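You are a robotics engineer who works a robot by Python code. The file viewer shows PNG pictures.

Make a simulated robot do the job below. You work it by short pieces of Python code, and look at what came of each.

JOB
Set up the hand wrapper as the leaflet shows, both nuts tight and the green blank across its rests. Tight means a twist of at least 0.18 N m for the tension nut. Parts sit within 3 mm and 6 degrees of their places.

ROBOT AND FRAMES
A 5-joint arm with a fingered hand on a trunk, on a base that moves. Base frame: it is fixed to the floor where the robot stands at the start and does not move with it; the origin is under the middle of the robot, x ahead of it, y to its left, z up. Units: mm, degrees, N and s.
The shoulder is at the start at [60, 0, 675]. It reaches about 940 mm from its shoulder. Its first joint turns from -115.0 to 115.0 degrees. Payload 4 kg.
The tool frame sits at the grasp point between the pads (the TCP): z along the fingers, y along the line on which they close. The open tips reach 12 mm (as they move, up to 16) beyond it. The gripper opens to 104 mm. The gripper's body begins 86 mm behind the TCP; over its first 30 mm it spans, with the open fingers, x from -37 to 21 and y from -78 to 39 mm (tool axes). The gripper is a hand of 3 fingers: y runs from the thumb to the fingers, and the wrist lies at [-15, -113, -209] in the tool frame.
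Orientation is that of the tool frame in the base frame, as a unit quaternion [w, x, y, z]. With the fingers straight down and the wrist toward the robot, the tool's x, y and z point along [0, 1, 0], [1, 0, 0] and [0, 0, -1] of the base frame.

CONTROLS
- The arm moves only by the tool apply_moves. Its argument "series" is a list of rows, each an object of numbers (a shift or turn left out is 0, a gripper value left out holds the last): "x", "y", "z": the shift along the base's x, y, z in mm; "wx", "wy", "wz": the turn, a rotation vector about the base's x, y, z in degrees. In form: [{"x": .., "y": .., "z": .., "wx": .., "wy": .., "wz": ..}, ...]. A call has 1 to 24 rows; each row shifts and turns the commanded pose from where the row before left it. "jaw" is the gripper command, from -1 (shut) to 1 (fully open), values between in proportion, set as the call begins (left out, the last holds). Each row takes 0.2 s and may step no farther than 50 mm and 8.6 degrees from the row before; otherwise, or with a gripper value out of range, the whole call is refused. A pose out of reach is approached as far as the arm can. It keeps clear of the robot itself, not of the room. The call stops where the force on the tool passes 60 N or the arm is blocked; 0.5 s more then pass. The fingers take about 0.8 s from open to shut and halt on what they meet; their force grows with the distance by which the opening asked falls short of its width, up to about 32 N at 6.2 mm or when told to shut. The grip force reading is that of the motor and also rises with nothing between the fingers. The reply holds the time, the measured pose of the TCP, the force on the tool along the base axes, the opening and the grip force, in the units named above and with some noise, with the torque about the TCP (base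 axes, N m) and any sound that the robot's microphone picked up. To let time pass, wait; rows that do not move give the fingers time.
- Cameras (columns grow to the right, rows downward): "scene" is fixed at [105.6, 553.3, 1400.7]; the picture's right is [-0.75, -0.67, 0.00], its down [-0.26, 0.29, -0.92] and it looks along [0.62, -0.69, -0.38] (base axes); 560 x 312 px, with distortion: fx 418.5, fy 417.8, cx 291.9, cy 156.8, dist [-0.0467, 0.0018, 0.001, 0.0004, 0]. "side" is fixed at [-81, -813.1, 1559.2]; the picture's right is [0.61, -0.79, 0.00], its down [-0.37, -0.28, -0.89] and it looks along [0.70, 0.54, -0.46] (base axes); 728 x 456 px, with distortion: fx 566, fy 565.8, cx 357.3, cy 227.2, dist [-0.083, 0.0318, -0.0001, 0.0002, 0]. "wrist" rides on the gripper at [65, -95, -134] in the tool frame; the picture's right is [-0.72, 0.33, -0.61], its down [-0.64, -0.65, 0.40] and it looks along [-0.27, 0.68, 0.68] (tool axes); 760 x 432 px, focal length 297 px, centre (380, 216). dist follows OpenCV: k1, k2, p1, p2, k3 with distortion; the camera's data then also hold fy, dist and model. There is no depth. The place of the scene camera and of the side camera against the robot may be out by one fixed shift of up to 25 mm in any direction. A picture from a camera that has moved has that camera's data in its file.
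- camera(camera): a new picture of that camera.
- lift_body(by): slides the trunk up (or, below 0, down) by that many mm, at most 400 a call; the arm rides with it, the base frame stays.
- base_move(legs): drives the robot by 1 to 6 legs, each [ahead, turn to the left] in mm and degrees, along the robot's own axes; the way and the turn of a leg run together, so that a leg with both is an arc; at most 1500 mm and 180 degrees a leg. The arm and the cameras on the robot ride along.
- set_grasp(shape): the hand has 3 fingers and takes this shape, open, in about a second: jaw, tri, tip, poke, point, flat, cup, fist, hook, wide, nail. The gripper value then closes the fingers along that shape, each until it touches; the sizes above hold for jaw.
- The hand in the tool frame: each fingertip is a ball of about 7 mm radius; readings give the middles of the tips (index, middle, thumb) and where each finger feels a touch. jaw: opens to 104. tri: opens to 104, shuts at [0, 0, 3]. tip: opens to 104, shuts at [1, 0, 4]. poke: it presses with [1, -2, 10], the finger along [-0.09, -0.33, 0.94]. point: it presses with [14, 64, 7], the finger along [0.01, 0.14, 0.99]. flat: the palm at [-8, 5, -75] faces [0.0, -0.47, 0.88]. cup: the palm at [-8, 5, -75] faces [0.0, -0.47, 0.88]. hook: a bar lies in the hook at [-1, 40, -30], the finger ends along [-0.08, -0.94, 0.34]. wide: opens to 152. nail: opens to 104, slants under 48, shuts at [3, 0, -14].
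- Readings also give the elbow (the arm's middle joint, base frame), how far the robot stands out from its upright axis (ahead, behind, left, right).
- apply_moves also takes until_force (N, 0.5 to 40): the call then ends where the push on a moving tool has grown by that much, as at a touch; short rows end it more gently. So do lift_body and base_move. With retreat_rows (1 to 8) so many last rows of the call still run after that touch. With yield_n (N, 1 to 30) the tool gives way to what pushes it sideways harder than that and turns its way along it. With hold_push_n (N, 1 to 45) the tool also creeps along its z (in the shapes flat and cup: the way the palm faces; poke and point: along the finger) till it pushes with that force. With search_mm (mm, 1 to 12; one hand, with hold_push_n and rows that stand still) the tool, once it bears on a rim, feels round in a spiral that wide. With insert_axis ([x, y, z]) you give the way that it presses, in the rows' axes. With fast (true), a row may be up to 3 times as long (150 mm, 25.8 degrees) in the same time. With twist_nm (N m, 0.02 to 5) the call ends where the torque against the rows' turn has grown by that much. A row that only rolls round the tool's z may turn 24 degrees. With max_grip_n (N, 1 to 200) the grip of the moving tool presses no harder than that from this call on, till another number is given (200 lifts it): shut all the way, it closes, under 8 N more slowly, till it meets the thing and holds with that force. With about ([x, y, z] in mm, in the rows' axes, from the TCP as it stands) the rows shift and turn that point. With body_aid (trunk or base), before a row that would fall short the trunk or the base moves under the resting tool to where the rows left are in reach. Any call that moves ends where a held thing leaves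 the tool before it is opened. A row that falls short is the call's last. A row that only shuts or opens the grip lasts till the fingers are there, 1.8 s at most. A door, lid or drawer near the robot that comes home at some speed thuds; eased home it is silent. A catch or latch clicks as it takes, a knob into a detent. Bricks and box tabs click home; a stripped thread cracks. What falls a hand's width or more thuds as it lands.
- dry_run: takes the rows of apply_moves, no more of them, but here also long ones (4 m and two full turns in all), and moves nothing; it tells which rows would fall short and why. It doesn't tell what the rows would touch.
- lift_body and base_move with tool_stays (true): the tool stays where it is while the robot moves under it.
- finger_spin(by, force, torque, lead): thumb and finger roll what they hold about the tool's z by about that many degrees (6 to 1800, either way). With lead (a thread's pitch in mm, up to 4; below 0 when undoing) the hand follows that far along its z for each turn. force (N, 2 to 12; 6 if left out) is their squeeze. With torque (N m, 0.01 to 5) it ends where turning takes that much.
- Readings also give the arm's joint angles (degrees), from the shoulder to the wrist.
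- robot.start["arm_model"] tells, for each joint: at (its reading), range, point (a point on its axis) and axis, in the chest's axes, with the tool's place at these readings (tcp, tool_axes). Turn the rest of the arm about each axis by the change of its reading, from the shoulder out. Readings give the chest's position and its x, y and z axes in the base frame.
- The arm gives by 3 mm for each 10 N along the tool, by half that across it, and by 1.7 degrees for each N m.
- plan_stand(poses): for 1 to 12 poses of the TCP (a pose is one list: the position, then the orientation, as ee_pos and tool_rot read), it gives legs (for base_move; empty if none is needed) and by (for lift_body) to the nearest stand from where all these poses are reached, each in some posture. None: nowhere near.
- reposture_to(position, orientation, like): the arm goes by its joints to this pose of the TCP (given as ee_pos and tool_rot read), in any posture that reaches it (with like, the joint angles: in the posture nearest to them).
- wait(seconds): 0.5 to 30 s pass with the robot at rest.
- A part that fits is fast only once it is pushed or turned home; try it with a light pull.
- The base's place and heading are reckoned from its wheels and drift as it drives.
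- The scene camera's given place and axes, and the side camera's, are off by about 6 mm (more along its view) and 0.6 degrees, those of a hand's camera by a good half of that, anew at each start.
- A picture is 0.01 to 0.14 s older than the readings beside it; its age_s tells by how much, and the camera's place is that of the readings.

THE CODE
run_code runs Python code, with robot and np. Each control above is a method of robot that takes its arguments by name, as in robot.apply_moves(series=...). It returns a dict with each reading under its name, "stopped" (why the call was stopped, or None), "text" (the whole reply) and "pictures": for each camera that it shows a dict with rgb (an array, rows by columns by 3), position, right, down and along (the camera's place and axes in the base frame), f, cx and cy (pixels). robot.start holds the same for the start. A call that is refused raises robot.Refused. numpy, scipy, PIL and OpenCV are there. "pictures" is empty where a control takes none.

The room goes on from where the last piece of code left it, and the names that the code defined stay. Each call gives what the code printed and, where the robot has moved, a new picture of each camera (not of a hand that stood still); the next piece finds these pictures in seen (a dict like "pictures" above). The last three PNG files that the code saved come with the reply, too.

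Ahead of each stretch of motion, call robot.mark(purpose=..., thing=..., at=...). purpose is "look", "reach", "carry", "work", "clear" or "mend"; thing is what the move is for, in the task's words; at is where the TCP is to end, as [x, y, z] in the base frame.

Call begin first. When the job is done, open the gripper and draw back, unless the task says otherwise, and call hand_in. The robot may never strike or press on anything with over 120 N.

Request:
begin()

```text
The code runs in /workdir/runs/start0.
t: 0.0
ee_pos: [186.1, -254.8, 1204.5]
tool_rot: [0.238, 0.952, 0.178, 0.067]
ft_force: [0.4, -0.5, 0.4]
moment: [-0.01, 0.02, -0.01]
grip_width: 103.5
finger_force: 0.0
shape: jaw
fingertips: [[6.4, 57.4, 2.8], [-11.1, 58.5, 3.4], [-0.8, -58.6, 2.0]]
joint angles: [66.9, -17.5, 0.0, 48.5, 0.0, 83.5, 2.8]
elbow: [34.6, 62.4, 1010.7]
trunk travel left (down, up): [-188.0, 802.0]
robot x, y, heading: [0.3, 0.7, 0.0]
stands out: [286.0, 286.0, 326.0, 326.0]
chest position: [0.3, -0.0, 675.8]
chest axes: [[1.0, 0.0, 0.0], [0.0, 1.0, -0.0001], [0.0, 0.0001, 1.0]]
at 0 s; pictures: scene, wrist, side
```

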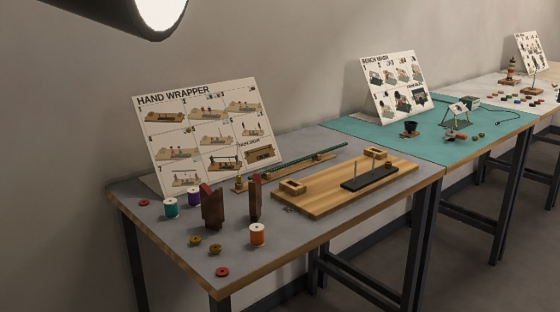

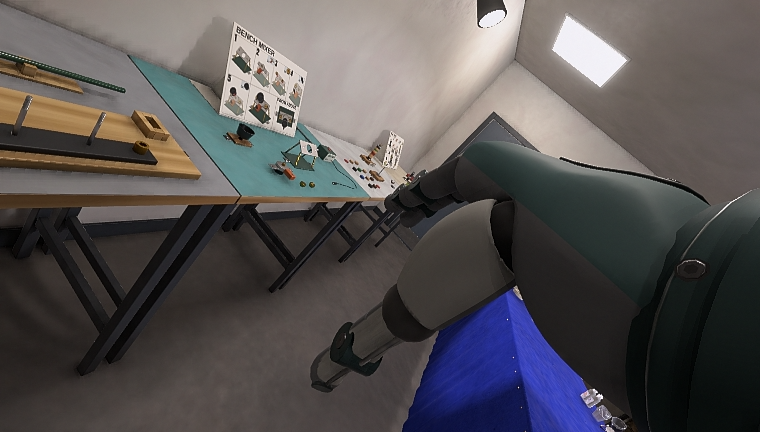

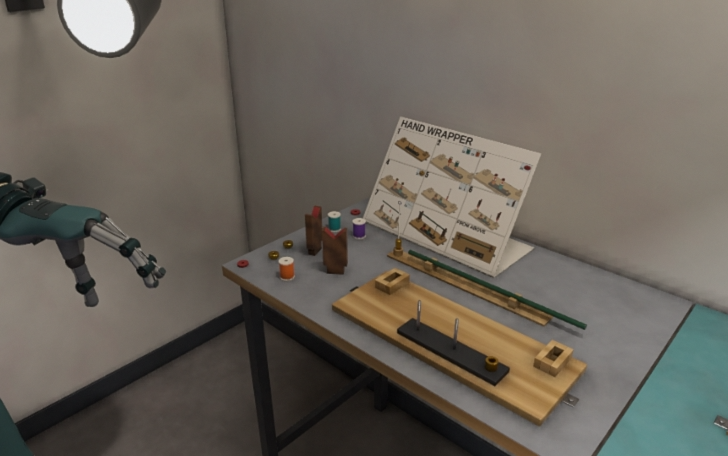

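```python
import numpy as np, cv2, json
from PIL import Image
print(robot.start.keys())
for k,v in robot.start.items():
    if k not in('pictures',): print(k, v)
for k,p in robot.start['pictures'].items():
    print(k,{a:(b if a!='rgb' else b.shape) for a,b in p.items()})
def crop(img,box,s,name):
    x0,y0,x1,y1=box
    c=img[y0:y1,x0:x1]
    c=cv2.resize(c,None,fx=s,fy=s,interpolation=cv2.INTER_CUBIC)
    Image.fromarray(c).save(name)
P=robot.start['pictures']
crop(P['side']['rgb'],(350,105,550,285),6,'a.png')
crop(P['scene']['rgb'],(120,70,300,205),7,'b.png')
crop(P['side']['rgb'],(210,180,620,440),3,'c.png')
```

```text
dict_keys(['stopped', 'text', 't', 'ee_pos', 'tool_rot', 'ft_force', 'moment', 'grip_width', 'finger_force', 'shape', 'fingertips', 'joint angles', 'elbow', 'trunk travel left (down, up)', 'robot x, y, heading', 'stands out', 'chest position', 'chest axes', 'pictures', 'arm_model'])
stopped None
text t: 0.0
ee_pos: [186.1, -254.8, 1204.5]
tool_rot: [0.238, 0.952, 0.178, 0.067]
ft_force: [0.4, -0.5, 0.4]
moment: [-0.01, 0.02, -0.01]
grip_width: 103.5
finger_force: 0.0
shape: jaw
fingertips: [[6.4, 57.4, 2.8], [-11.1, 58.5, 3.4], [-0.8, -58.6, 2.0]]
joint angles: [66.9, -17.5, 0.0, 48.5, 0.0, 83.5, 2.8]
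elbow: [34.6, 62.4, 1010.7]
trunk travel left (down, up): [-188.0, 802.0]
robot x, y, heading: [0.3, 0.7, 0.0]
stands out: [286.0, 286.0, 326.0, 326.0]
chest position: [0.3, -0.0, 675.8]
chest axes: [[1.0, 0.0, 0.0], [0.0, 1.0, -0.0001], [0.0, 0.0001, 1.0]]
t 0.0
ee_pos [186.1, -254.8, 1204.5]
tool_rot [0.238, 0.952, 0.178, 0.067]
ft_force [0.4, -0.5, 0.4]
moment [-0.01, 0.02, -0.01]
grip_width 103.5
finger_force 0.0
shape jaw
fingertips [[6.4, 57.4, 2.8], [-11.1, 58.5, 3.4], [-0.8, -58.6, 2.0]]
joint angles [66.9, -17.5, 0.0, 48.5, 0.0, 83.5, 2.8]
elbow [34.6, 62.4, 1010.7]
trunk travel left (down, up) [-188.0, 802.0]
robot x, y, heading [0.3, 0.7, 0.0]
stands out [286.0, 286.0, 326.0, 326.0]
chest position [0.3, -0.0, 675.8]
chest axes [[1.0, 0.0, 0.0], [0.0, 1.0, -0.0001], [0.0, 0.0001, 1.0]]
arm_model {'at': [66.93, -17.54, 0.0, 48.47, 0.0, 83.5, 2.78], 'range': [[-112.0, 112.0], [-18.0, 155.0], [0.0, 0.0], [2.0, 147.0], [0.0, 0.0], [-115.0, 115.0], [-172.0, 172.0]], 'point': [[60.0, 0.0, -99.9], [60.0, -0.1, 0.1], [48.0, 28.2, 97.1], [33.9, 61.2, 334.9], [44.2, 37.0, 451.5], [92.8, -77.0, 658.3], [117.8, -135.7, 629.4]], 'axis': [[0.0, 0.0001, -1.0], [0.92, 0.3919, 0.0], [0.0, 0.0, 0.0], [0.92, 0.3919, 0.0], [0.0, 0.0, 0.0], [0.92, 0.3919, 0.0], [0.3568, -0.8376, -0.4137]], 'slides': [False, False, False, False, False, False, False], 'tcp': [186.6, -254.5, 529.5], 'tool_axes': [[0.9268, 0.3729, 0.0442], [0.3083, -0.8229, 0.4773], [0.2144, -0.4287, -0.8776]]}
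scene {'position': array([ 105.6,  553.3, 1400.7]), 'right': array([-0.7455, -0.6665,  0.    ]), 'down': array([-0.256 ,  0.2864, -0.9233]), 'along': array([ 0.6153, -0.6884, -0.3841]), 'f': 418.5, 'cx': 291.9, 'cy': 156.8, 'fy': 417.8, 'dist': array([-0.0467,  0.0018,  0.001 ,  0.0004,  0.    ]), 'model': 'radial', 'age_s': 0.11, 'rgb': (312, 560, 3)}
wrist {'position': array([ 189. ,  -95. , 1280.4]), 'right': array([-0.6986, -0.2733,  0.6612]), 'down': array([-0.7073,  0.1249, -0.6958]), 'along': array([ 0.1076, -0.9537, -0.2806]), 'f': 297.1, 'cx': 380.0, 'cy': 216.0, 'age_s': 0.131, 'rgb': (432, 760, 3)}
side {'position': array([ -81. , -813.1, 1559.2]), 'right': array([ 0.6071, -0.7946,  0.    ]), 'down': array([-0.3671, -0.2805, -0.8869]), 'along': array([ 0.7048,  0.5384, -0.462 ]), 'f': 566.0, 'cx': 357.3, 'cy': 227.2, 'fy': 565.8, 'dist': array([-0.083 ,  0.0318, -0.0001,  0.0002,  0.    ]), 'model': 'radial', 'age_s': 0.135, 'rgb': (456, 728, 3)}
at 0 s; pictures: a.png, b.png, c.png
```

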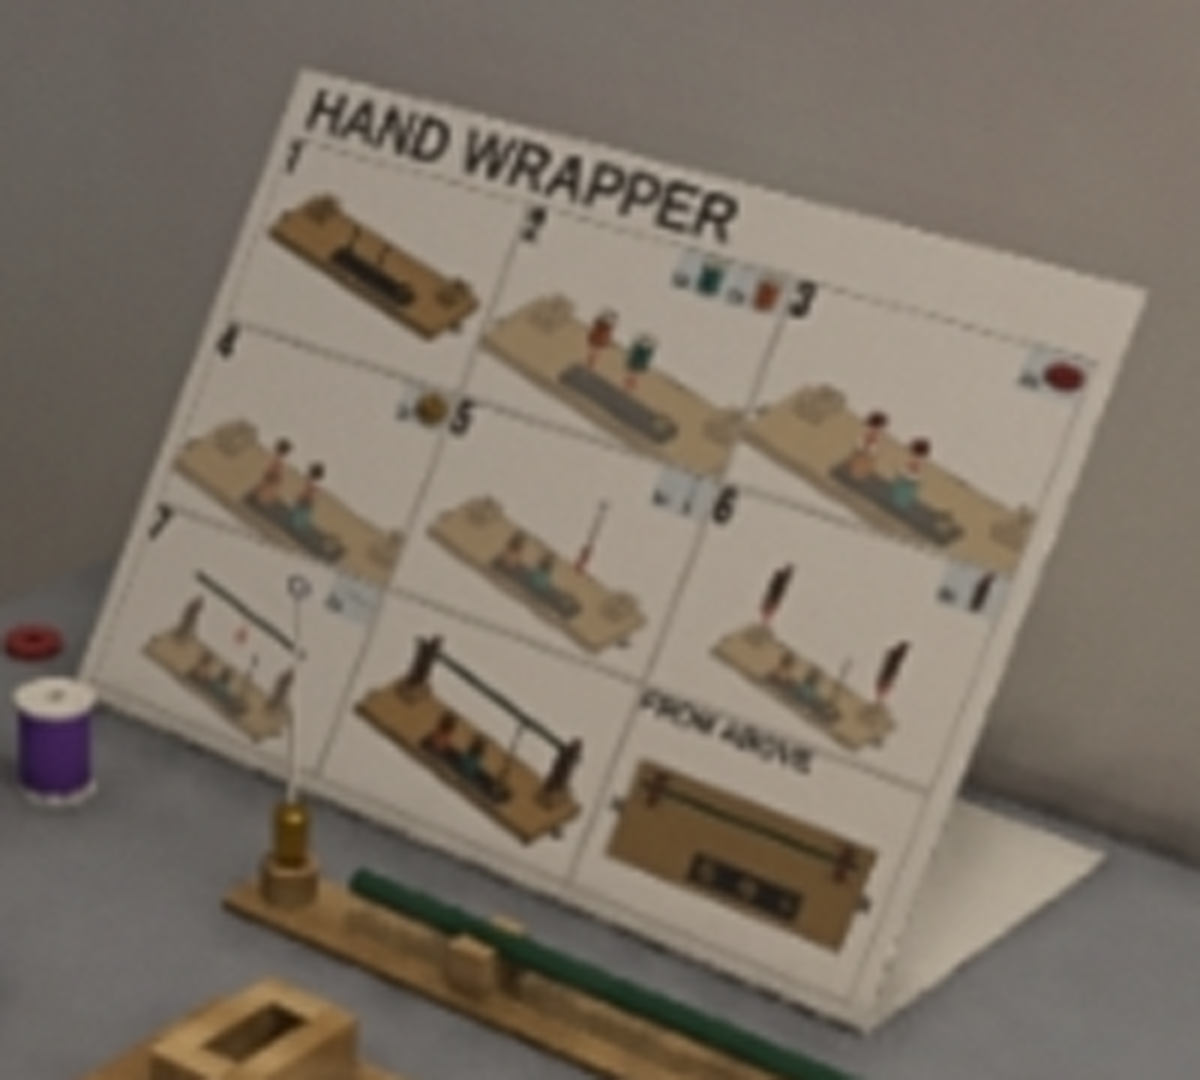

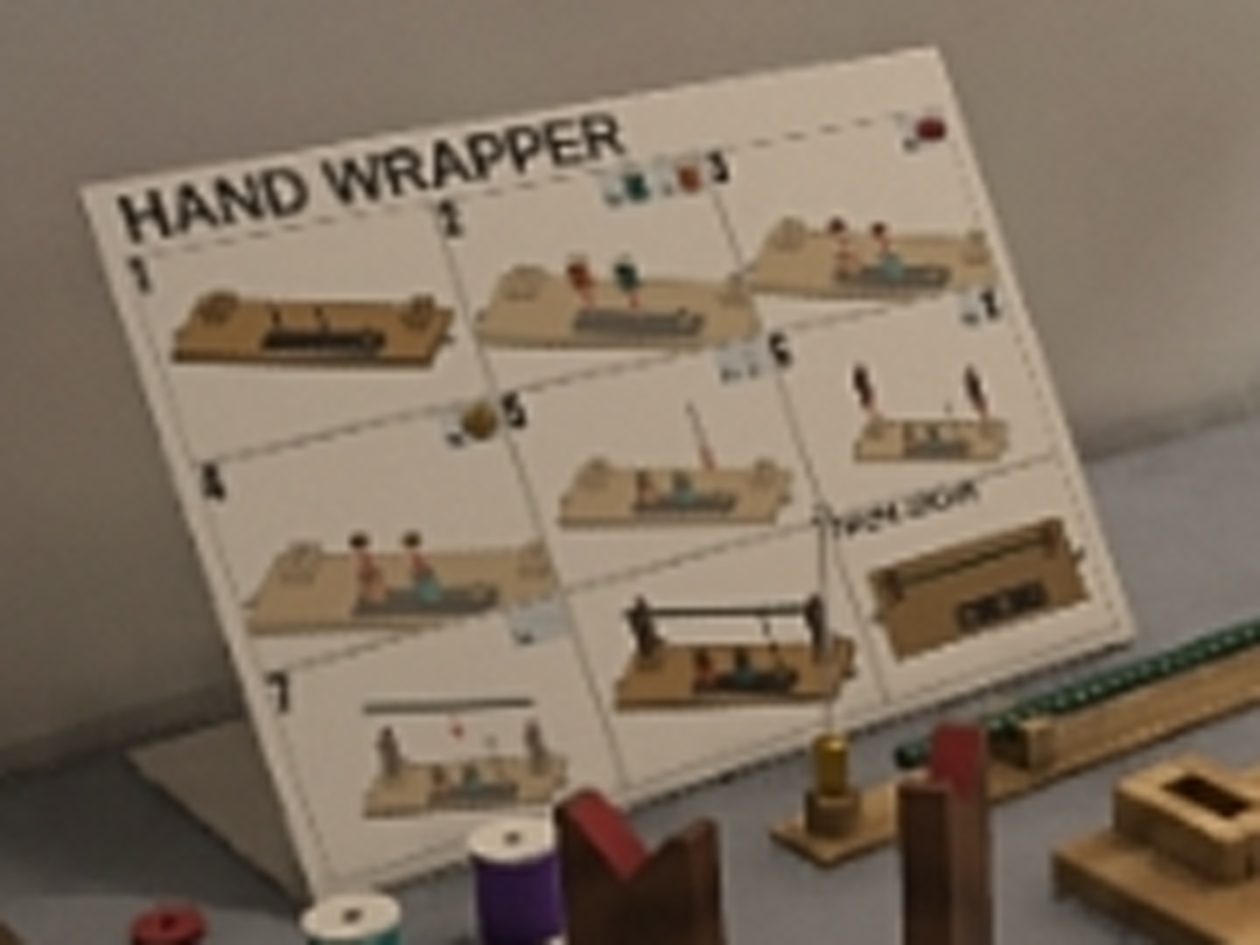

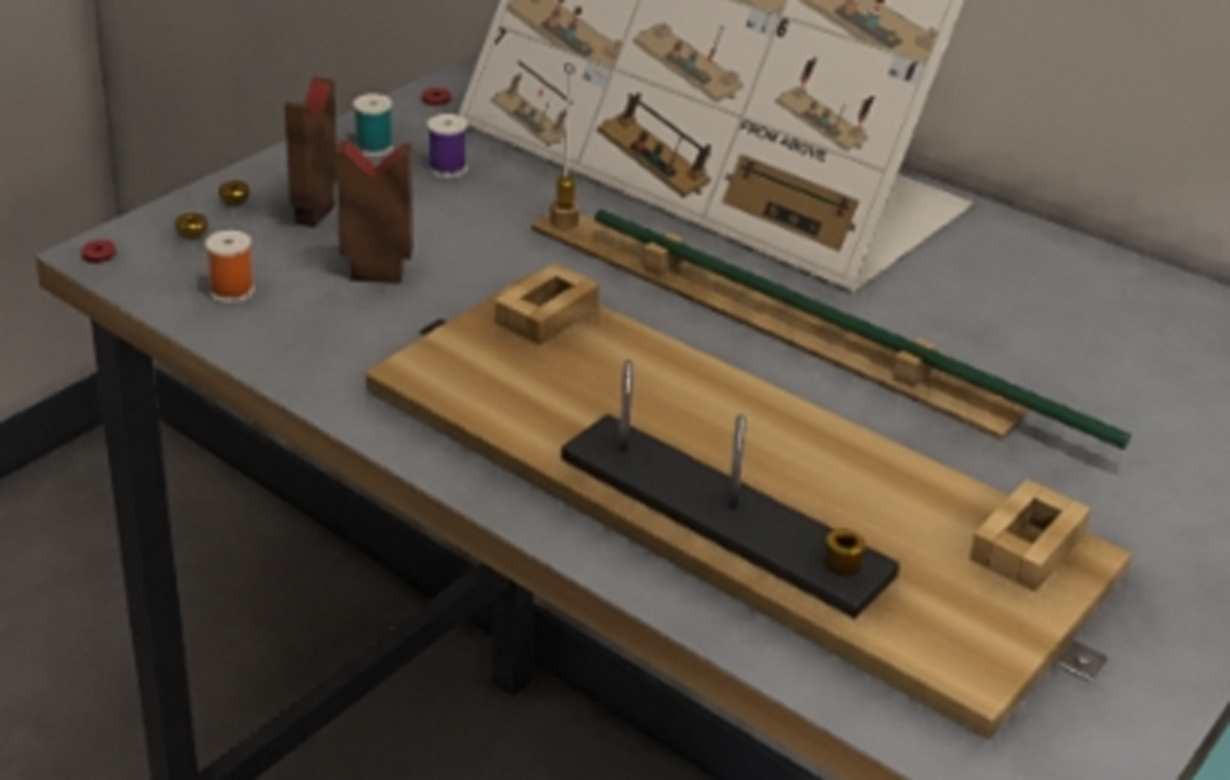

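```python
import time
def avg(cam,n=12):
    acc=None
    for i in range(n):
        r=robot.camera(camera=cam)
        p=r['pictures'][cam]
        a=p['rgb'].astype(np.float32)
        acc=a if acc is None else acc+a
    q=dict(p); q['rgb']=np.clip(acc/n+0.5,0,255).astype(np.uint8); q['f32']=acc/n
    return q
t=time.time()
S0=avg('side',16); C0=avg('scene',16); W0=avg('wrist',6)
print(time.time()-t)
def crop(img,box,s,name,gain=1.0,grid=None):
    x0,y0,x1,y1=box
    c=img[y0:y1,x0:x1].astype(np.float32)
    c=cv2.resize(c,None,fx=s,fy=s,interpolation=cv2.INTER_LANCZOS4)
    c=np.clip(c*gain,0,255).astype(np.uint8).copy()
    if grid:
        for x in range((x0//grid+1)*grid,x1,grid):
            X=int((x-x0+0.5)*s); cv2.line(c,(X,0),(X,8),(255,255,0),1); cv2.putText(c,str(x),(X-12,20),0,0.4,(255,255,0),1)
        for y in range((y0//grid+1)*grid,y1,grid):
            Y=int((y-y0+0.5)*s); cv2.line(c,(0,Y),(8,Y),(255,255,0),1); cv2.putText(c,str(y),(10,Y+4),0,0.4,(255,255,0),1)
    Image.fromarray(c).save(name)
crop(S0['f32'],(355,110,550,280),7,'a.png',1.3)
crop(C0['f32'],(120,70,300,205),7,'b.png',1.4)
crop(C0['f32'],(95,130,450,312),4,'c.png',1.4,10)
```

```text
18.443121433258057
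at 0 s; pictures: a.png, b.png, c.png
```

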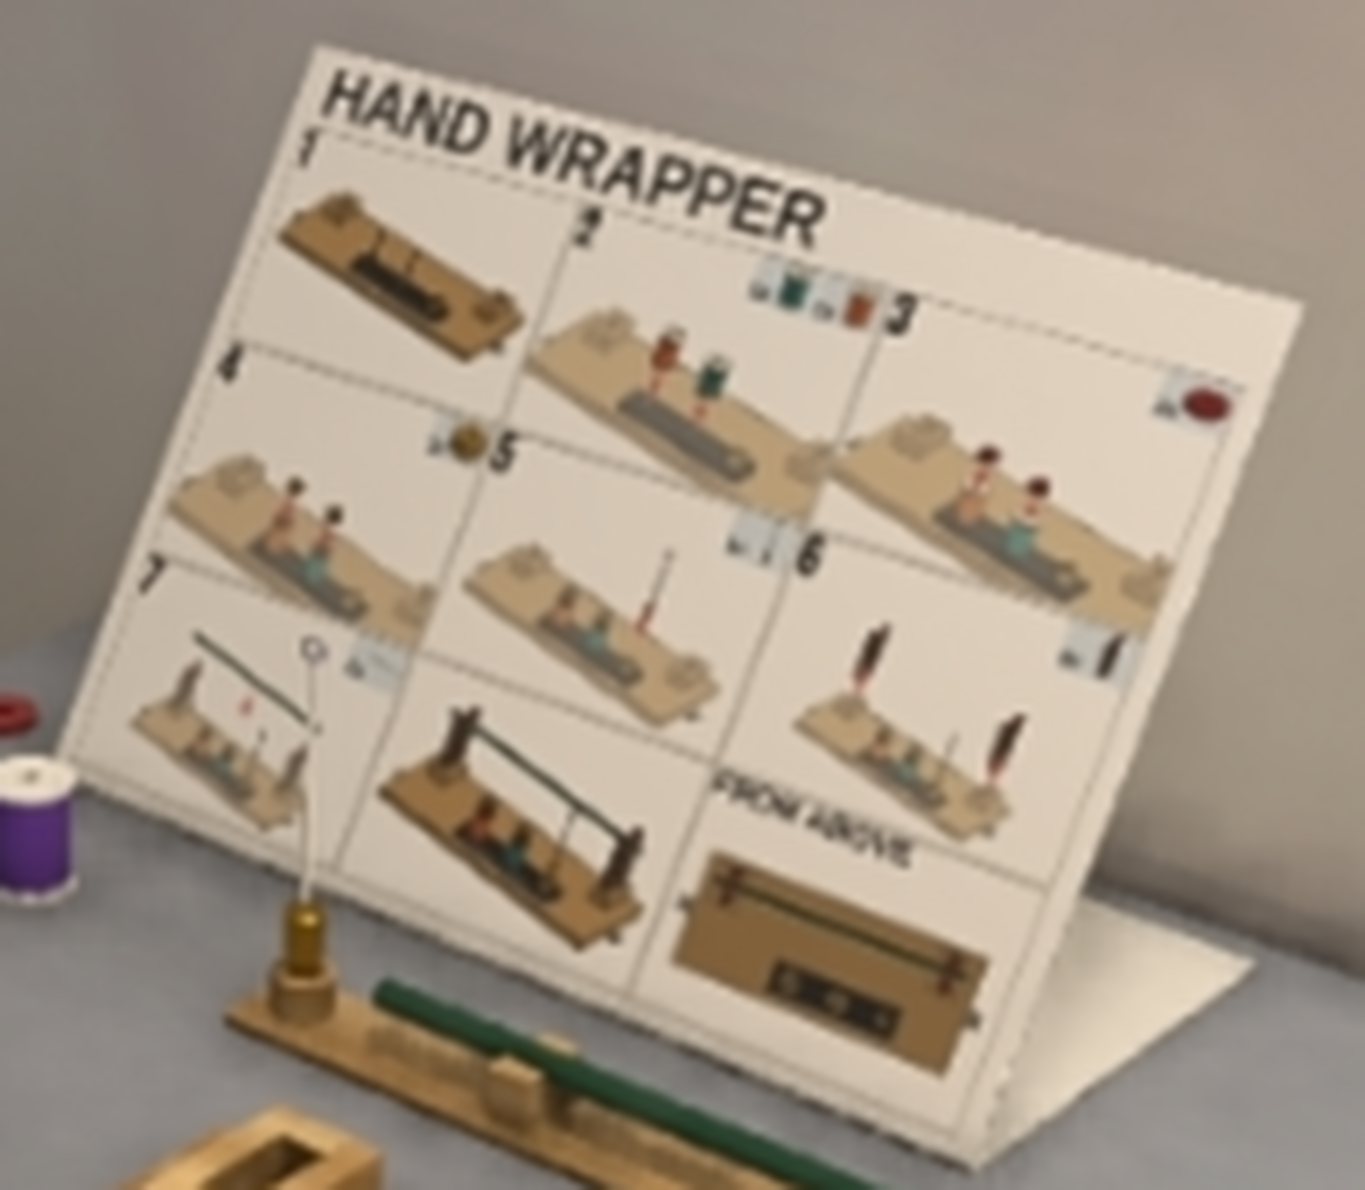

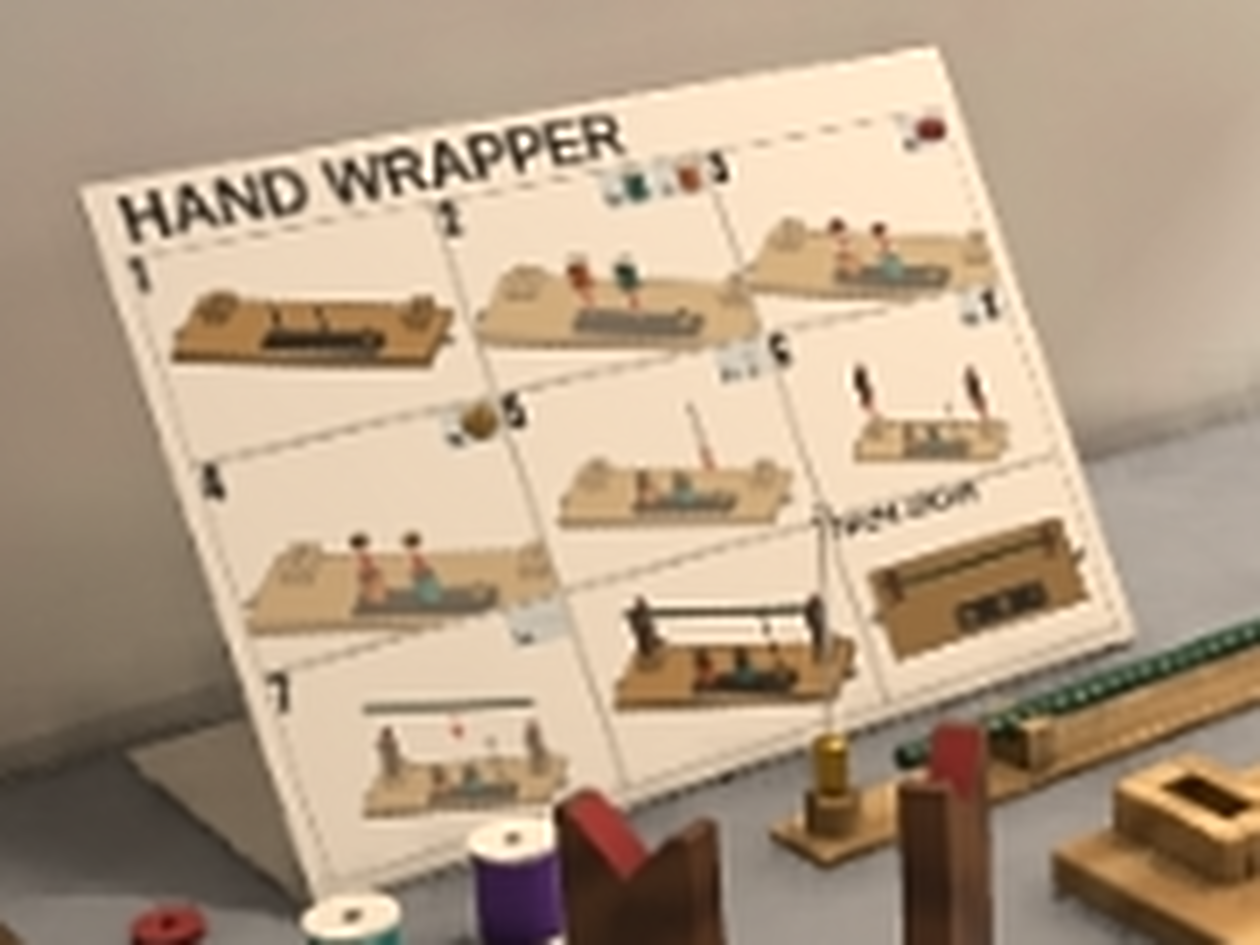

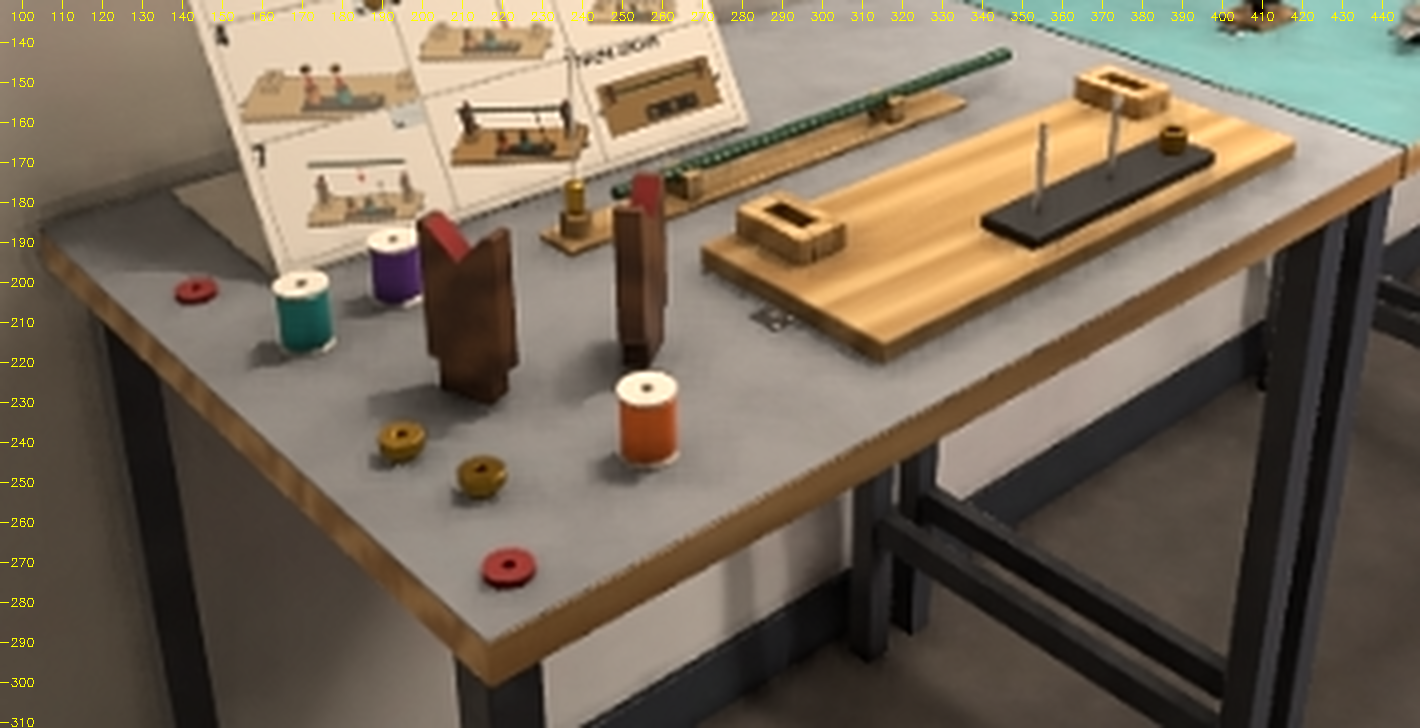

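```python
crop(S0['f32'],(215,190,425,310),7,'a.png',1.4,10)
crop(S0['f32'],(320,235,610,435),5,'b.png',1.4,10)
crop(C0['f32'],(130,160,290,305),8,'c.png',1.4,10)
```

```text
at 0 s; pictures: a.png, b.png, c.png
```

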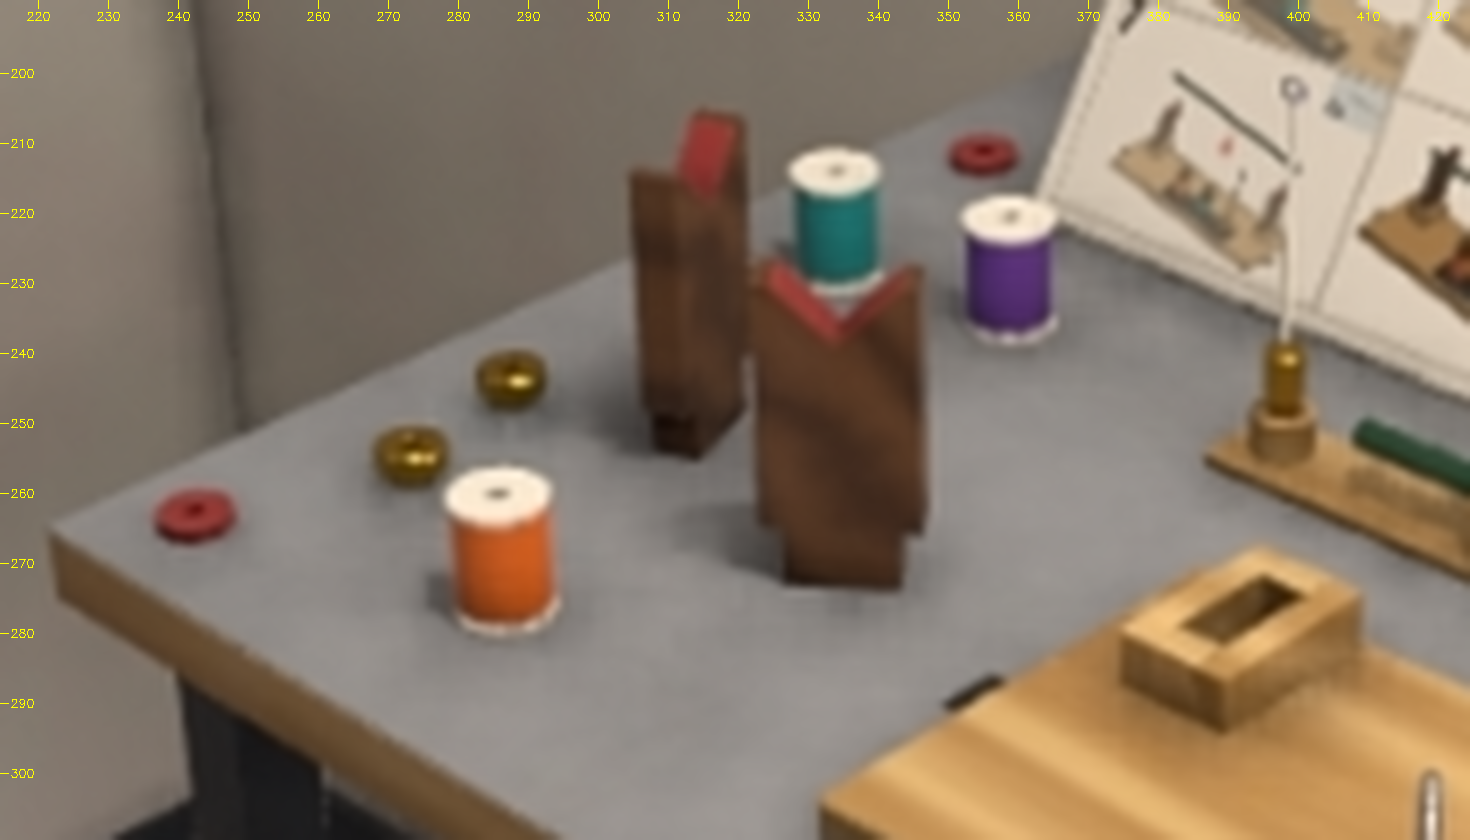

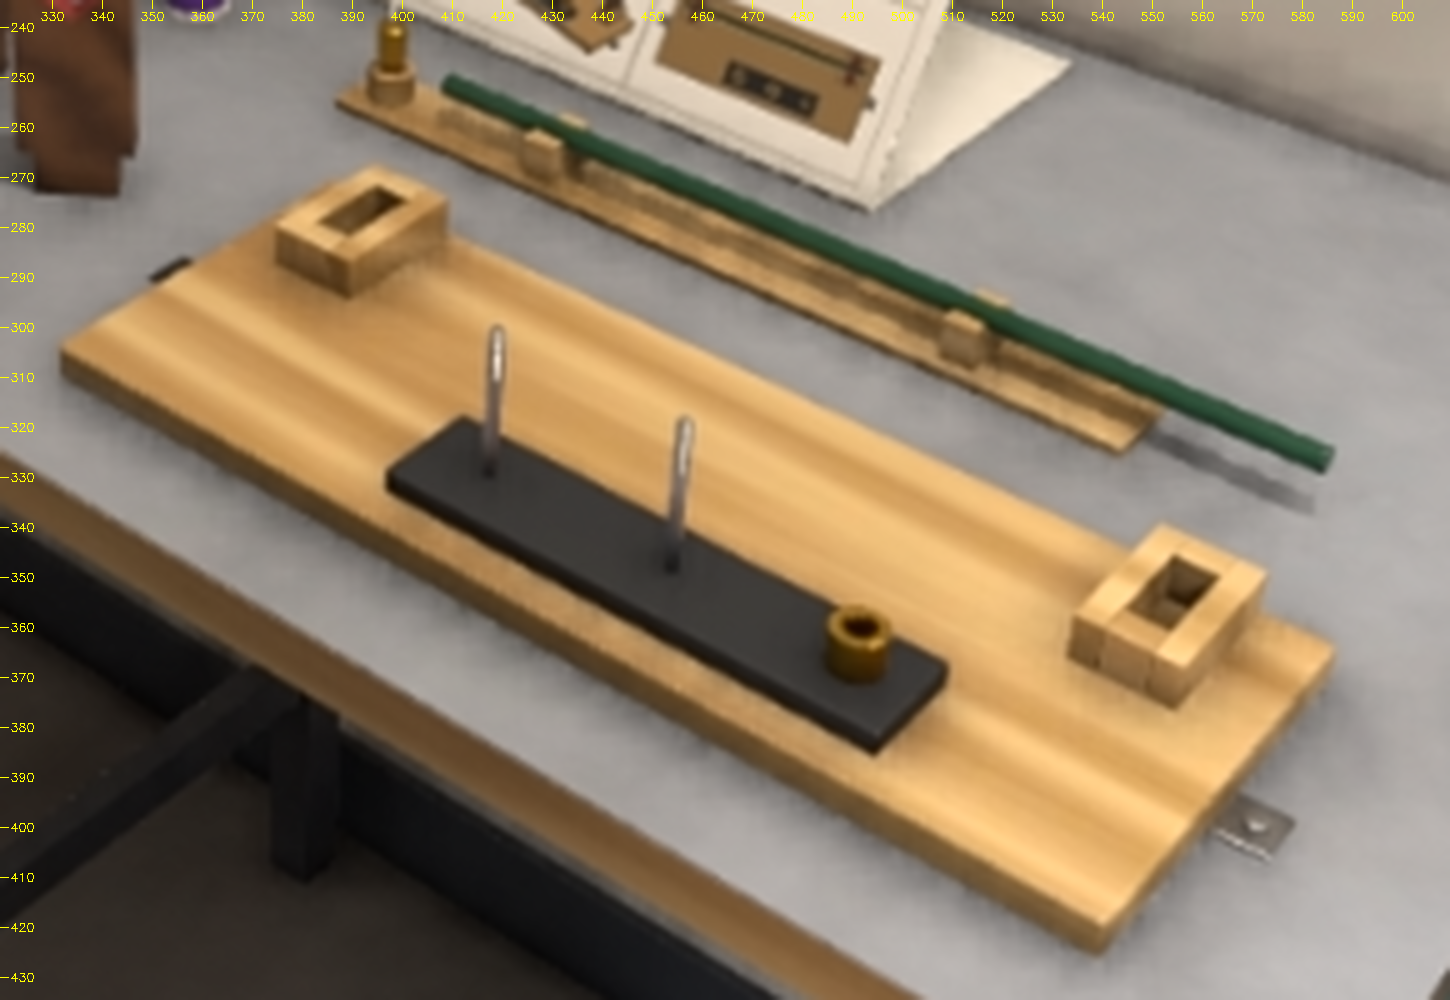

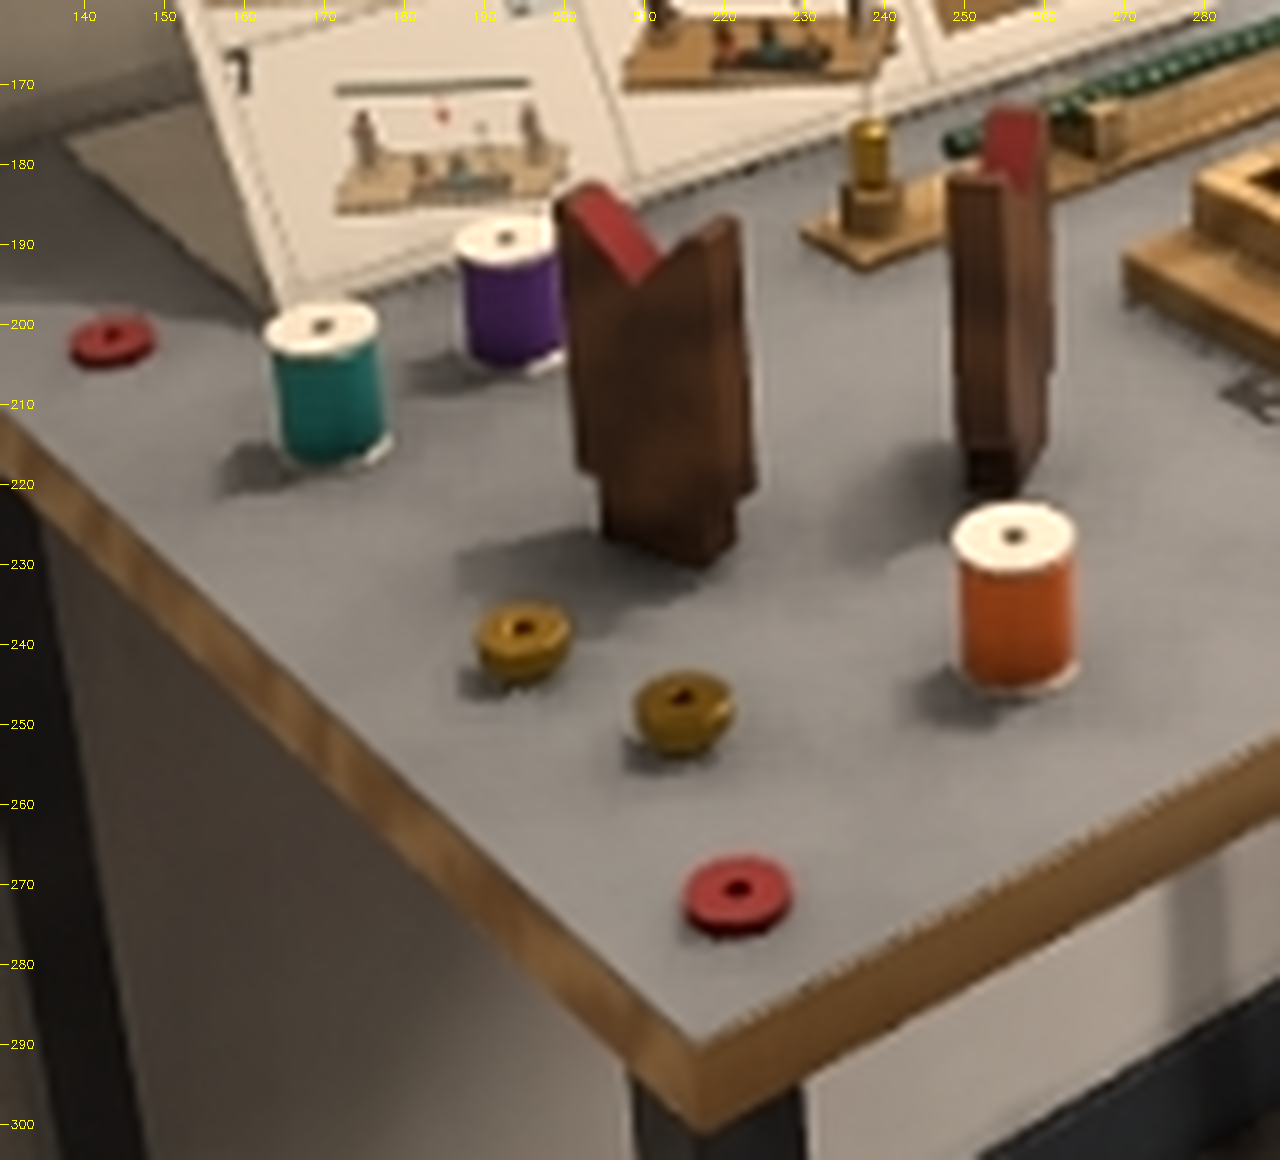

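```python
crop(C0['f32'],(225,130,450,230),6,'a.png',1.4,10)
crop(W0['f32'],(0,40,260,220),5,'b.png',1.2,10)
```

```text
at 0 s; pictures: a.png, b.png
```

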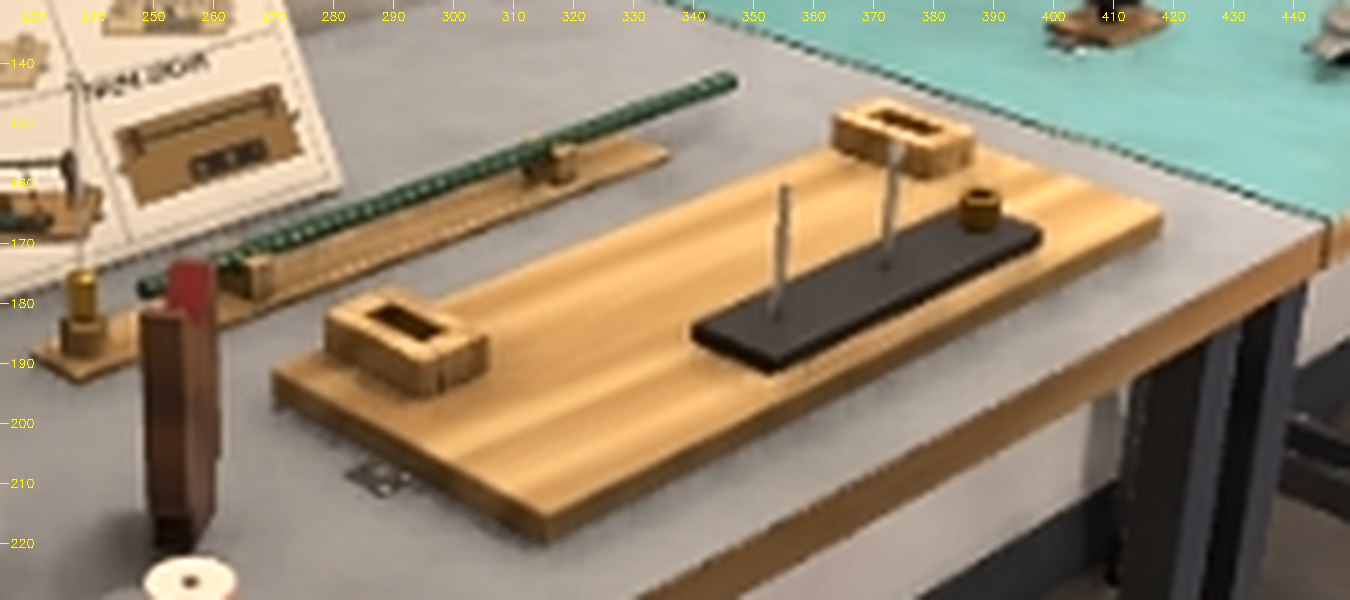

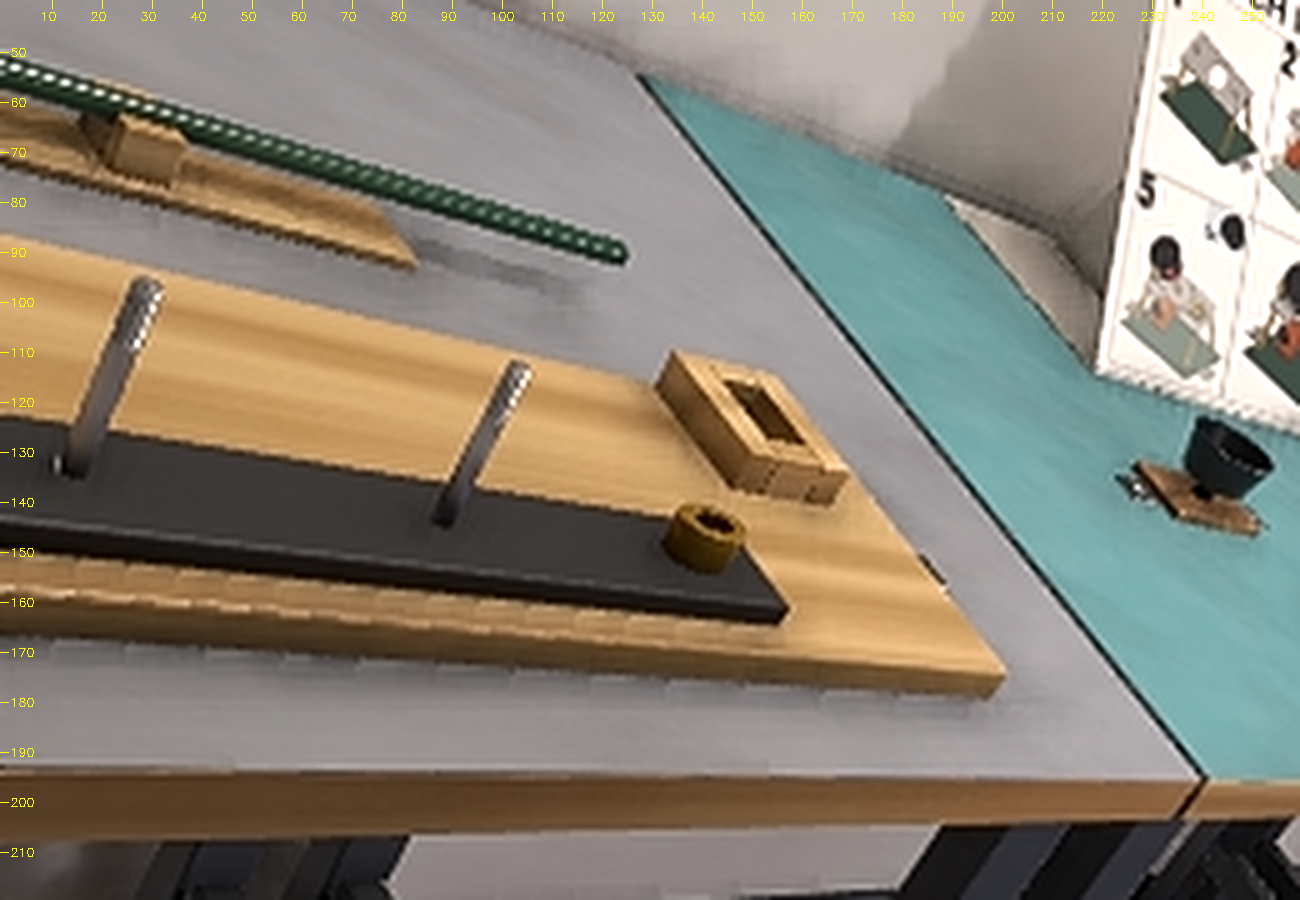

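```python
from scipy.spatial.transform import Rotation as Rot
from scipy.optimize import least_squares
np.set_printoptions(precision=2,suppress=True,linewidth=150)
def Kd(p):
    K=np.array([[p['f'],0,p['cx']],[0,p.get('fy',p['f']),p['cy']],[0,0,1.]])
    return K,np.array(p.get('dist',np.zeros(5)),float)
def Rc(p):
    M=np.array([p['right'],p['down'],p['along']],float).T
    u,s,v=np.linalg.svd(M); return u@v
def ray(p,uv):
    K,d=Kd(p)
    n=cv2.undistortPoints(np.array([[uv]],float),K,d)[0,0]
    v=Rc(p)@np.array([n[0],n[1],1.]); return np.array(p['position'],float),v/np.linalg.norm(v)
def proj(p,X):
    K,d=Kd(p); X=np.atleast_2d(X).astype(float)
    Xc=(X-p['position'])@Rc(p)
    uv,_=cv2.projectPoints(Xc,np.zeros(3),np.zeros(3),K,d)
    return uv[:,0,:] if len(X)>1 else uv[0,0]
def tri(obs):
    A=np.zeros((3,3));b=np.zeros(3)
    for p,uv in obs:
        o,v=ray(p,uv); M=np.eye(3)-np.outer(v,v); A+=M;b+=M@o
    X=np.linalg.solve(A,b)
    return X,[np.round(proj(p,X)-uv,1) for p,uv in obs]
def onz(p,uv,z):
    o,v=ray(p,uv); return o+v*(z-o[2])/v[2]
def px(box,s): return lambda X,Y:(box[0]+X/s-0.5,box[1]+Y/s-0.5)
sa=px((215,190),7); sb=px((320,235),5); cc=px((130,160),8); ca=px((225,130),6); wb=px((0,40),5)
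obs={
'orange':{'S':sa(498,493),'C':cc(1014,536)},
'teal':{'S':sa(836,171),'C':cc(322,326)},
'purple':{'S':sa(1011,216),'C':cc(506,237)},
'w1':{'S':sa(195,510),'C':cc(738,888)},
'w2':{'S':sa(984,151),'C':cc(112,334)},
'n1':{'S':sa(411,446),'C':cc(684,696)},
'n2':{'S':sa(511,370),'C':cc(524,627)},
'tcorner':{'S':sa(50,531),'C':cc(700,1048)},
'pin1':{'S':sb(498,329),'C':ca(785,186),'W':wb(148,284)},
'pin2':{'S':sb(686,420),'C':ca(897,143),'W':wb(520,365)},
'pin1b':{'S':sb(489,472),'C':ca(775,318),'W':wb(72,468)},
'pin2b':{'S':sb(672,568),'C':ca(885,266),'W':wb(444,521)},
'sock':{'S':sb(860,624),'C':ca(982,195),'W':wb(711,521)},
'bFL':{'S':sb(61,349),'C':ca(545,518)},
'bFR':{'S':sb(1103,930),'C':ca(1163,213),'W':wb(1007,673)},
'mortL':{'S':sb(364,209),'C':ca(406,321)},
'mortR':{'S':sb(1173,585),'C':ca(905,122),'W':wb(763,412)},
'blankL':{'S':sb(446,83),'C':ca(143,290)},
'blankR':{'S':sb(1328,460),'C':ca(734,79),'W':wb(626,254)},
'guidetop':{'S':sa(1286,347),'C':cc(870,125)},
'guidering':{'S':sa(1293,90),'C':ca(75,85)},
'plFL':{'S':sb(387,473),'C':ca(773,360)},
'plFR':{'S':sb(874,738),'C':ca(1041,231),'W':wb(788,607)},
'plBL':{'S':sb(464,416),'C':ca(693,326)},
}
cams={'S':S0,'C':C0,'W':W0}
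for k,o in obs.items():
    X,e=tri([(cams[c],uv) for c,uv in o.items() if c!='W'])
    print(k,X,e, (proj(W0,X)-o['W']) if 'W' in o else '')
```

```text
orange [709.72  -0.86 889.7 ] [array([-0. ,  0.1]), array([-0. , -0.1])] 
teal [961.72  62.19 890.98] [array([ 0., -0.]), array([0., 0.])] 
purple [970.54 -14.93 891.15] [array([-0.1,  0.2]), array([-0.1, -0.2])] 
w1 [684.69 123.22 850.44] [array([ 0.1, -0.3]), array([0.2, 0.3])] 
w2 [1074.04   77.1   852.4 ] [array([ 0.1, -0.2]), array([0.1, 0.2])] 
n1 [753.27  85.2  858.29] [array([ 0.2, -0.4]), array([0.2, 0.4])] 
n2 [814.31  94.82 858.7 ] [array([ 0.1, -0.3]), array([0.2, 0.3])] 
tcorner [652.04 163.14 842.37] [array([ 0.1, -0.1]), array([0.1, 0.1])] 
pin1 [ 692.28 -369.18  941.59] [array([-0.2,  0.5]), array([-0.2, -0.3])] [-11.28   7.95]
pin2 [ 684.05 -453.85  940.8 ] [array([-0.4,  1. ]), array([-0.3, -0.6])] [-9.41  7.44]
pin1b [ 693.03 -368.71  872.99] [array([-0.2,  0.5]), array([-0.2, -0.3])] [-11.98   8.74]
pin2b [ 684.95 -454.32  873.13] [array([-0.2,  0.5]), array([-0.2, -0.3])] [-9.6   6.92]
sock [ 677.1  -532.3   890.14] [array([-0.5,  1.1]), array([-0.4, -0.6])] [-7.71  6.46]
bFL [ 672.25 -168.96  858.45] [array([-0.1,  0.1]), array([-0.1, -0.1])] 
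bFR [ 628.07 -648.82  854.81] [array([-0.2,  0.4]), array([-0.1, -0.2])] [-7.65  6.15]
mortL [ 806.95 -231.7   884.24] [array([-0.2,  0.4]), array([-0.2, -0.3])] 
mortR [ 772.05 -612.92  882.9 ] [array([-0.6,  1.7]), array([-0.5, -0.8])] [-7.12  4.95]
blankL [ 941.16 -189.02  872.5 ] [array([-0.1,  0.3]), array([-0.1, -0.2])] 
blankR [ 900.57 -631.77  870.42] [array([-0.4,  1.1]), array([-0.3, -0.6])] [-7.15  5.31]
guidetop [ 945.46 -154.67  892.22] [array([-0.1,  0.4]), array([-0.1, -0.3])] 
guidering [ 943.76 -154.39  990.62] [array([-0.2,  0.9]), array([-0.3, -0.7])] 
plFL [ 671.41 -335.41  870.41] [array([-0.2,  0.5]), array([-0.2, -0.3])] 
plFR [ 651.45 -553.35  868.93] [array([-0.2,  0.4]), array([-0.1, -0.2])] [-8.85  6.73]
plBL [ 720.29 -339.8   870.66] [array([-0.3,  0.6]), array([-0.2, -0.4])]
at 0 s; pictures: none, as the robot has not moved
```

```python
X,e=tri([(S0,sa(840,343)),(C0,cc(1003,190))]); print('B notch',X,e)
Xl,e=tri([(S0,sa(762,264)),(C0,cc(975,176))]); print('B top near scene',Xl,e)
Xr,e=tri([(S0,sa(916,264)),(C0,cc(1015,106))]); print('B top far',Xr,e)
print('B ang',np.degrees(np.arctan2(*(Xr-Xl)[[1,0]])),np.linalg.norm(Xr-Xl),(Xl+Xr)/2)
a=onz(S0,sa(783,585),843);b=onz(S0,sa(903,590),843);print(a,b,np.degrees(np.arctan2(*(b-a)[[1,0]])))
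Xl,e=tri([(S0,sa(655,172)),(C0,cc(727,222))]); print('A top near',Xl,e)
Xr,e=tri([(S0,sa(718,110)),(C0,cc(574,190))]); print('A top far',Xr,e)
print('A ang',np.degrees(np.arctan2(*(Xr-Xl)[[1,0]])),np.linalg.norm(Xr-Xl),(Xl+Xr)/2)
a=onz(C0,cc(700,568),843);b=onz(C0,cc(603,540),843);print(a,b,np.degrees(np.arctan2(*(b-a)[[1,0]])))
la=px((355,110),7); lb=px((120,70),7)
for n,(s,c) in {'TL':((318,46),(80,187)),'TR':((1304,303),(936,46)),'BR':((978,1172),(1137,641)),'BL':((55,770),(312,915))}.items():
    print(n,tri([(S0,la(*s)),(C0,lb(*c))]))
print('table FR',tri([(C0,ca(1325,219)),(W0,wb(1203,775))]), onz(C0,ca(1325,219),842))
r=robot.camera(camera='wrist'); print(r.keys(), r['text'])
print([m for m in dir(robot) if not m.startswith('_')])
```

```text
B notch [793.5  -80.46 939.43] [array([ 0.4, -1.2]), array([0.5, 1.1])]
B top near scene [781.58 -56.05 961.27] [array([-0.2,  0.6]), array([-0.2, -0.5])]
B top far [808.82 -98.24 962.41] [array([-0.3,  0.9]), array([-0.4, -0.8])]
B ang -57.15801757100576 50.2308026822508 [795.2  -77.14 961.84]
[779.79 -63.13 843.  ] [802.04 -97.39 843.  ] -57.008082619351946
A top near [809.84  15.64 962.76] [array([-0.1,  0.4]), array([-0.2, -0.3])]
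A top far [861.22  31.88 962.17] [array([-0.1,  0.3]), array([-0.1, -0.3])]
A ang 17.535058439401816 53.89271277284593 [835.53  23.76 962.46]
[822.77  25.43 843.  ] [857.65  35.51 843.  ] 16.11343218329248
TL (array([1189.5 ,   10.8 , 1115.09]), [array([-0. ,  0.3]), array([-0.1, -0.3])])
TR (array([1141.25, -407.94, 1114.25]), [array([-0.3,  1.3]), array([-0.3, -0.9])])
BR (array([ 996.54, -391.7 ,  846.81]), [array([-0.3,  0.8]), array([-0.2, -0.5])])
BL (array([1046.75,   31.06,  848.66]), [array([-0.1,  0.3]), array([-0.1, -0.3])])
table FR (array([ 600.9 , -806.95,  812.9 ]), [array([-1. , -1.7]), array([0. , 2.4])]) [ 568.03 -728.42  842.  ]
dict_keys(['stopped', 'text', 'taken', 'pictures']) taken
['Refused', 'start']
at 0 s; pictures: none, as the robot has not moved
```

```python
print('lamp',tri([(S0,(100,22)),(C0,(160,0))]))
for d in (800,1000,1200,1400): 
    o,v=ray(S0,(100,22)); print(d,o+d*v, proj(C0,o+d*v))
AM=robot.start['arm_model']
def q2R(q): return Rot.from_quat([q[1],q[2],q[3],q[0]]).as_matrix()
def R2q(R): 
    q=Rot.from_matrix(R).as_quat(); return [float(q[3]),float(q[0]),float(q[1]),float(q[2])]
T0=np.array(AM['tool_axes']).T; u,s,v=np.linalg.svd(T0); T0=u@v
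def fk(j,chest=(0,0,0),hd=0):
    R=T0.copy(); p=np.array(AM['tcp'],float)
    for i in [6,5,3,1,0]:
        a=np.array(AM['axis'][i]); a/=np.linalg.norm(a)
        Q=Rot.from_rotvec(a*np.radians(j[i]-AM['at'][i])).as_matrix()
        c=np.array(AM['point'][i]); p=c+Q@(p-c); R=Q@R
    H=Rot.from_euler('z',hd,degrees=True).as_matrix()
    return H@p+np.array(chest),H@R
p,R=fk([0,30,0,60,0,53,0]); print(p,R)
ar=T0.T@np.array(AM['axis'][6]); print('roll axis in tool',ar, 'pt',T0.T@(np.array(AM['point'][6])-AM['tcp']),'wrist',T0.T@(np.array(AM['point'][5])-AM['tcp']))
for j7 in (0,2.78,-2.78):
    print(j7,fk([0,30,0,60,0,53,j7]))
print(robot.plan_stand(poses=[[710,0,900,0,0.7071,0.7071,0]])['text'])
```

```text
lamp (array([ 528.64,  295.16, 1400.43]), [array([1.1, 7.6]), array([ -3.1, -14.2])])
800 [ 302.38 -116.82 1468.58] [511.38 -65.66]
1000 [ 398.22   57.25 1445.93] [383.86 -54.2 ]
1200 [ 494.06  231.33 1423.27] [223.34 -37.04]
1400 [ 589.91  405.4  1400.62] [ 25.2  -11.65]
[730.21  15.06 103.43] [[ 0.  1.  0.]
 [ 1. -0.  0.]
 [ 0.  0. -1.]]
roll axis in tool [0.  0.6 0.8] pt [ -15.04  -71.29 -153.36] wrist [ -15.05 -113.51 -209.25]
0 (array([730.21,  15.06, 103.43]), array([[ 0.,  1.,  0.],
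       [ 1., -0.,  0.],
       [ 0.,  0., -1.]]))
2.78 (array([730.83,  16.76, 103.9 ]), array([[ 0.04,  1.  ,  0.  ],
       [ 1.  , -0.04,  0.03],
       [ 0.03, -0.  , -1.  ]]))
-2.78 (array([729.66,  13.33, 103.02]), array([[-0.04,  1.  ,  0.  ],
       [ 1.  ,  0.04, -0.03],
       [-0.03, -0.  , -1.  ]]))
legs: [[0.0, -15.0]]
by: 300.0
at 0 s; pictures: scene, wrist, side
```

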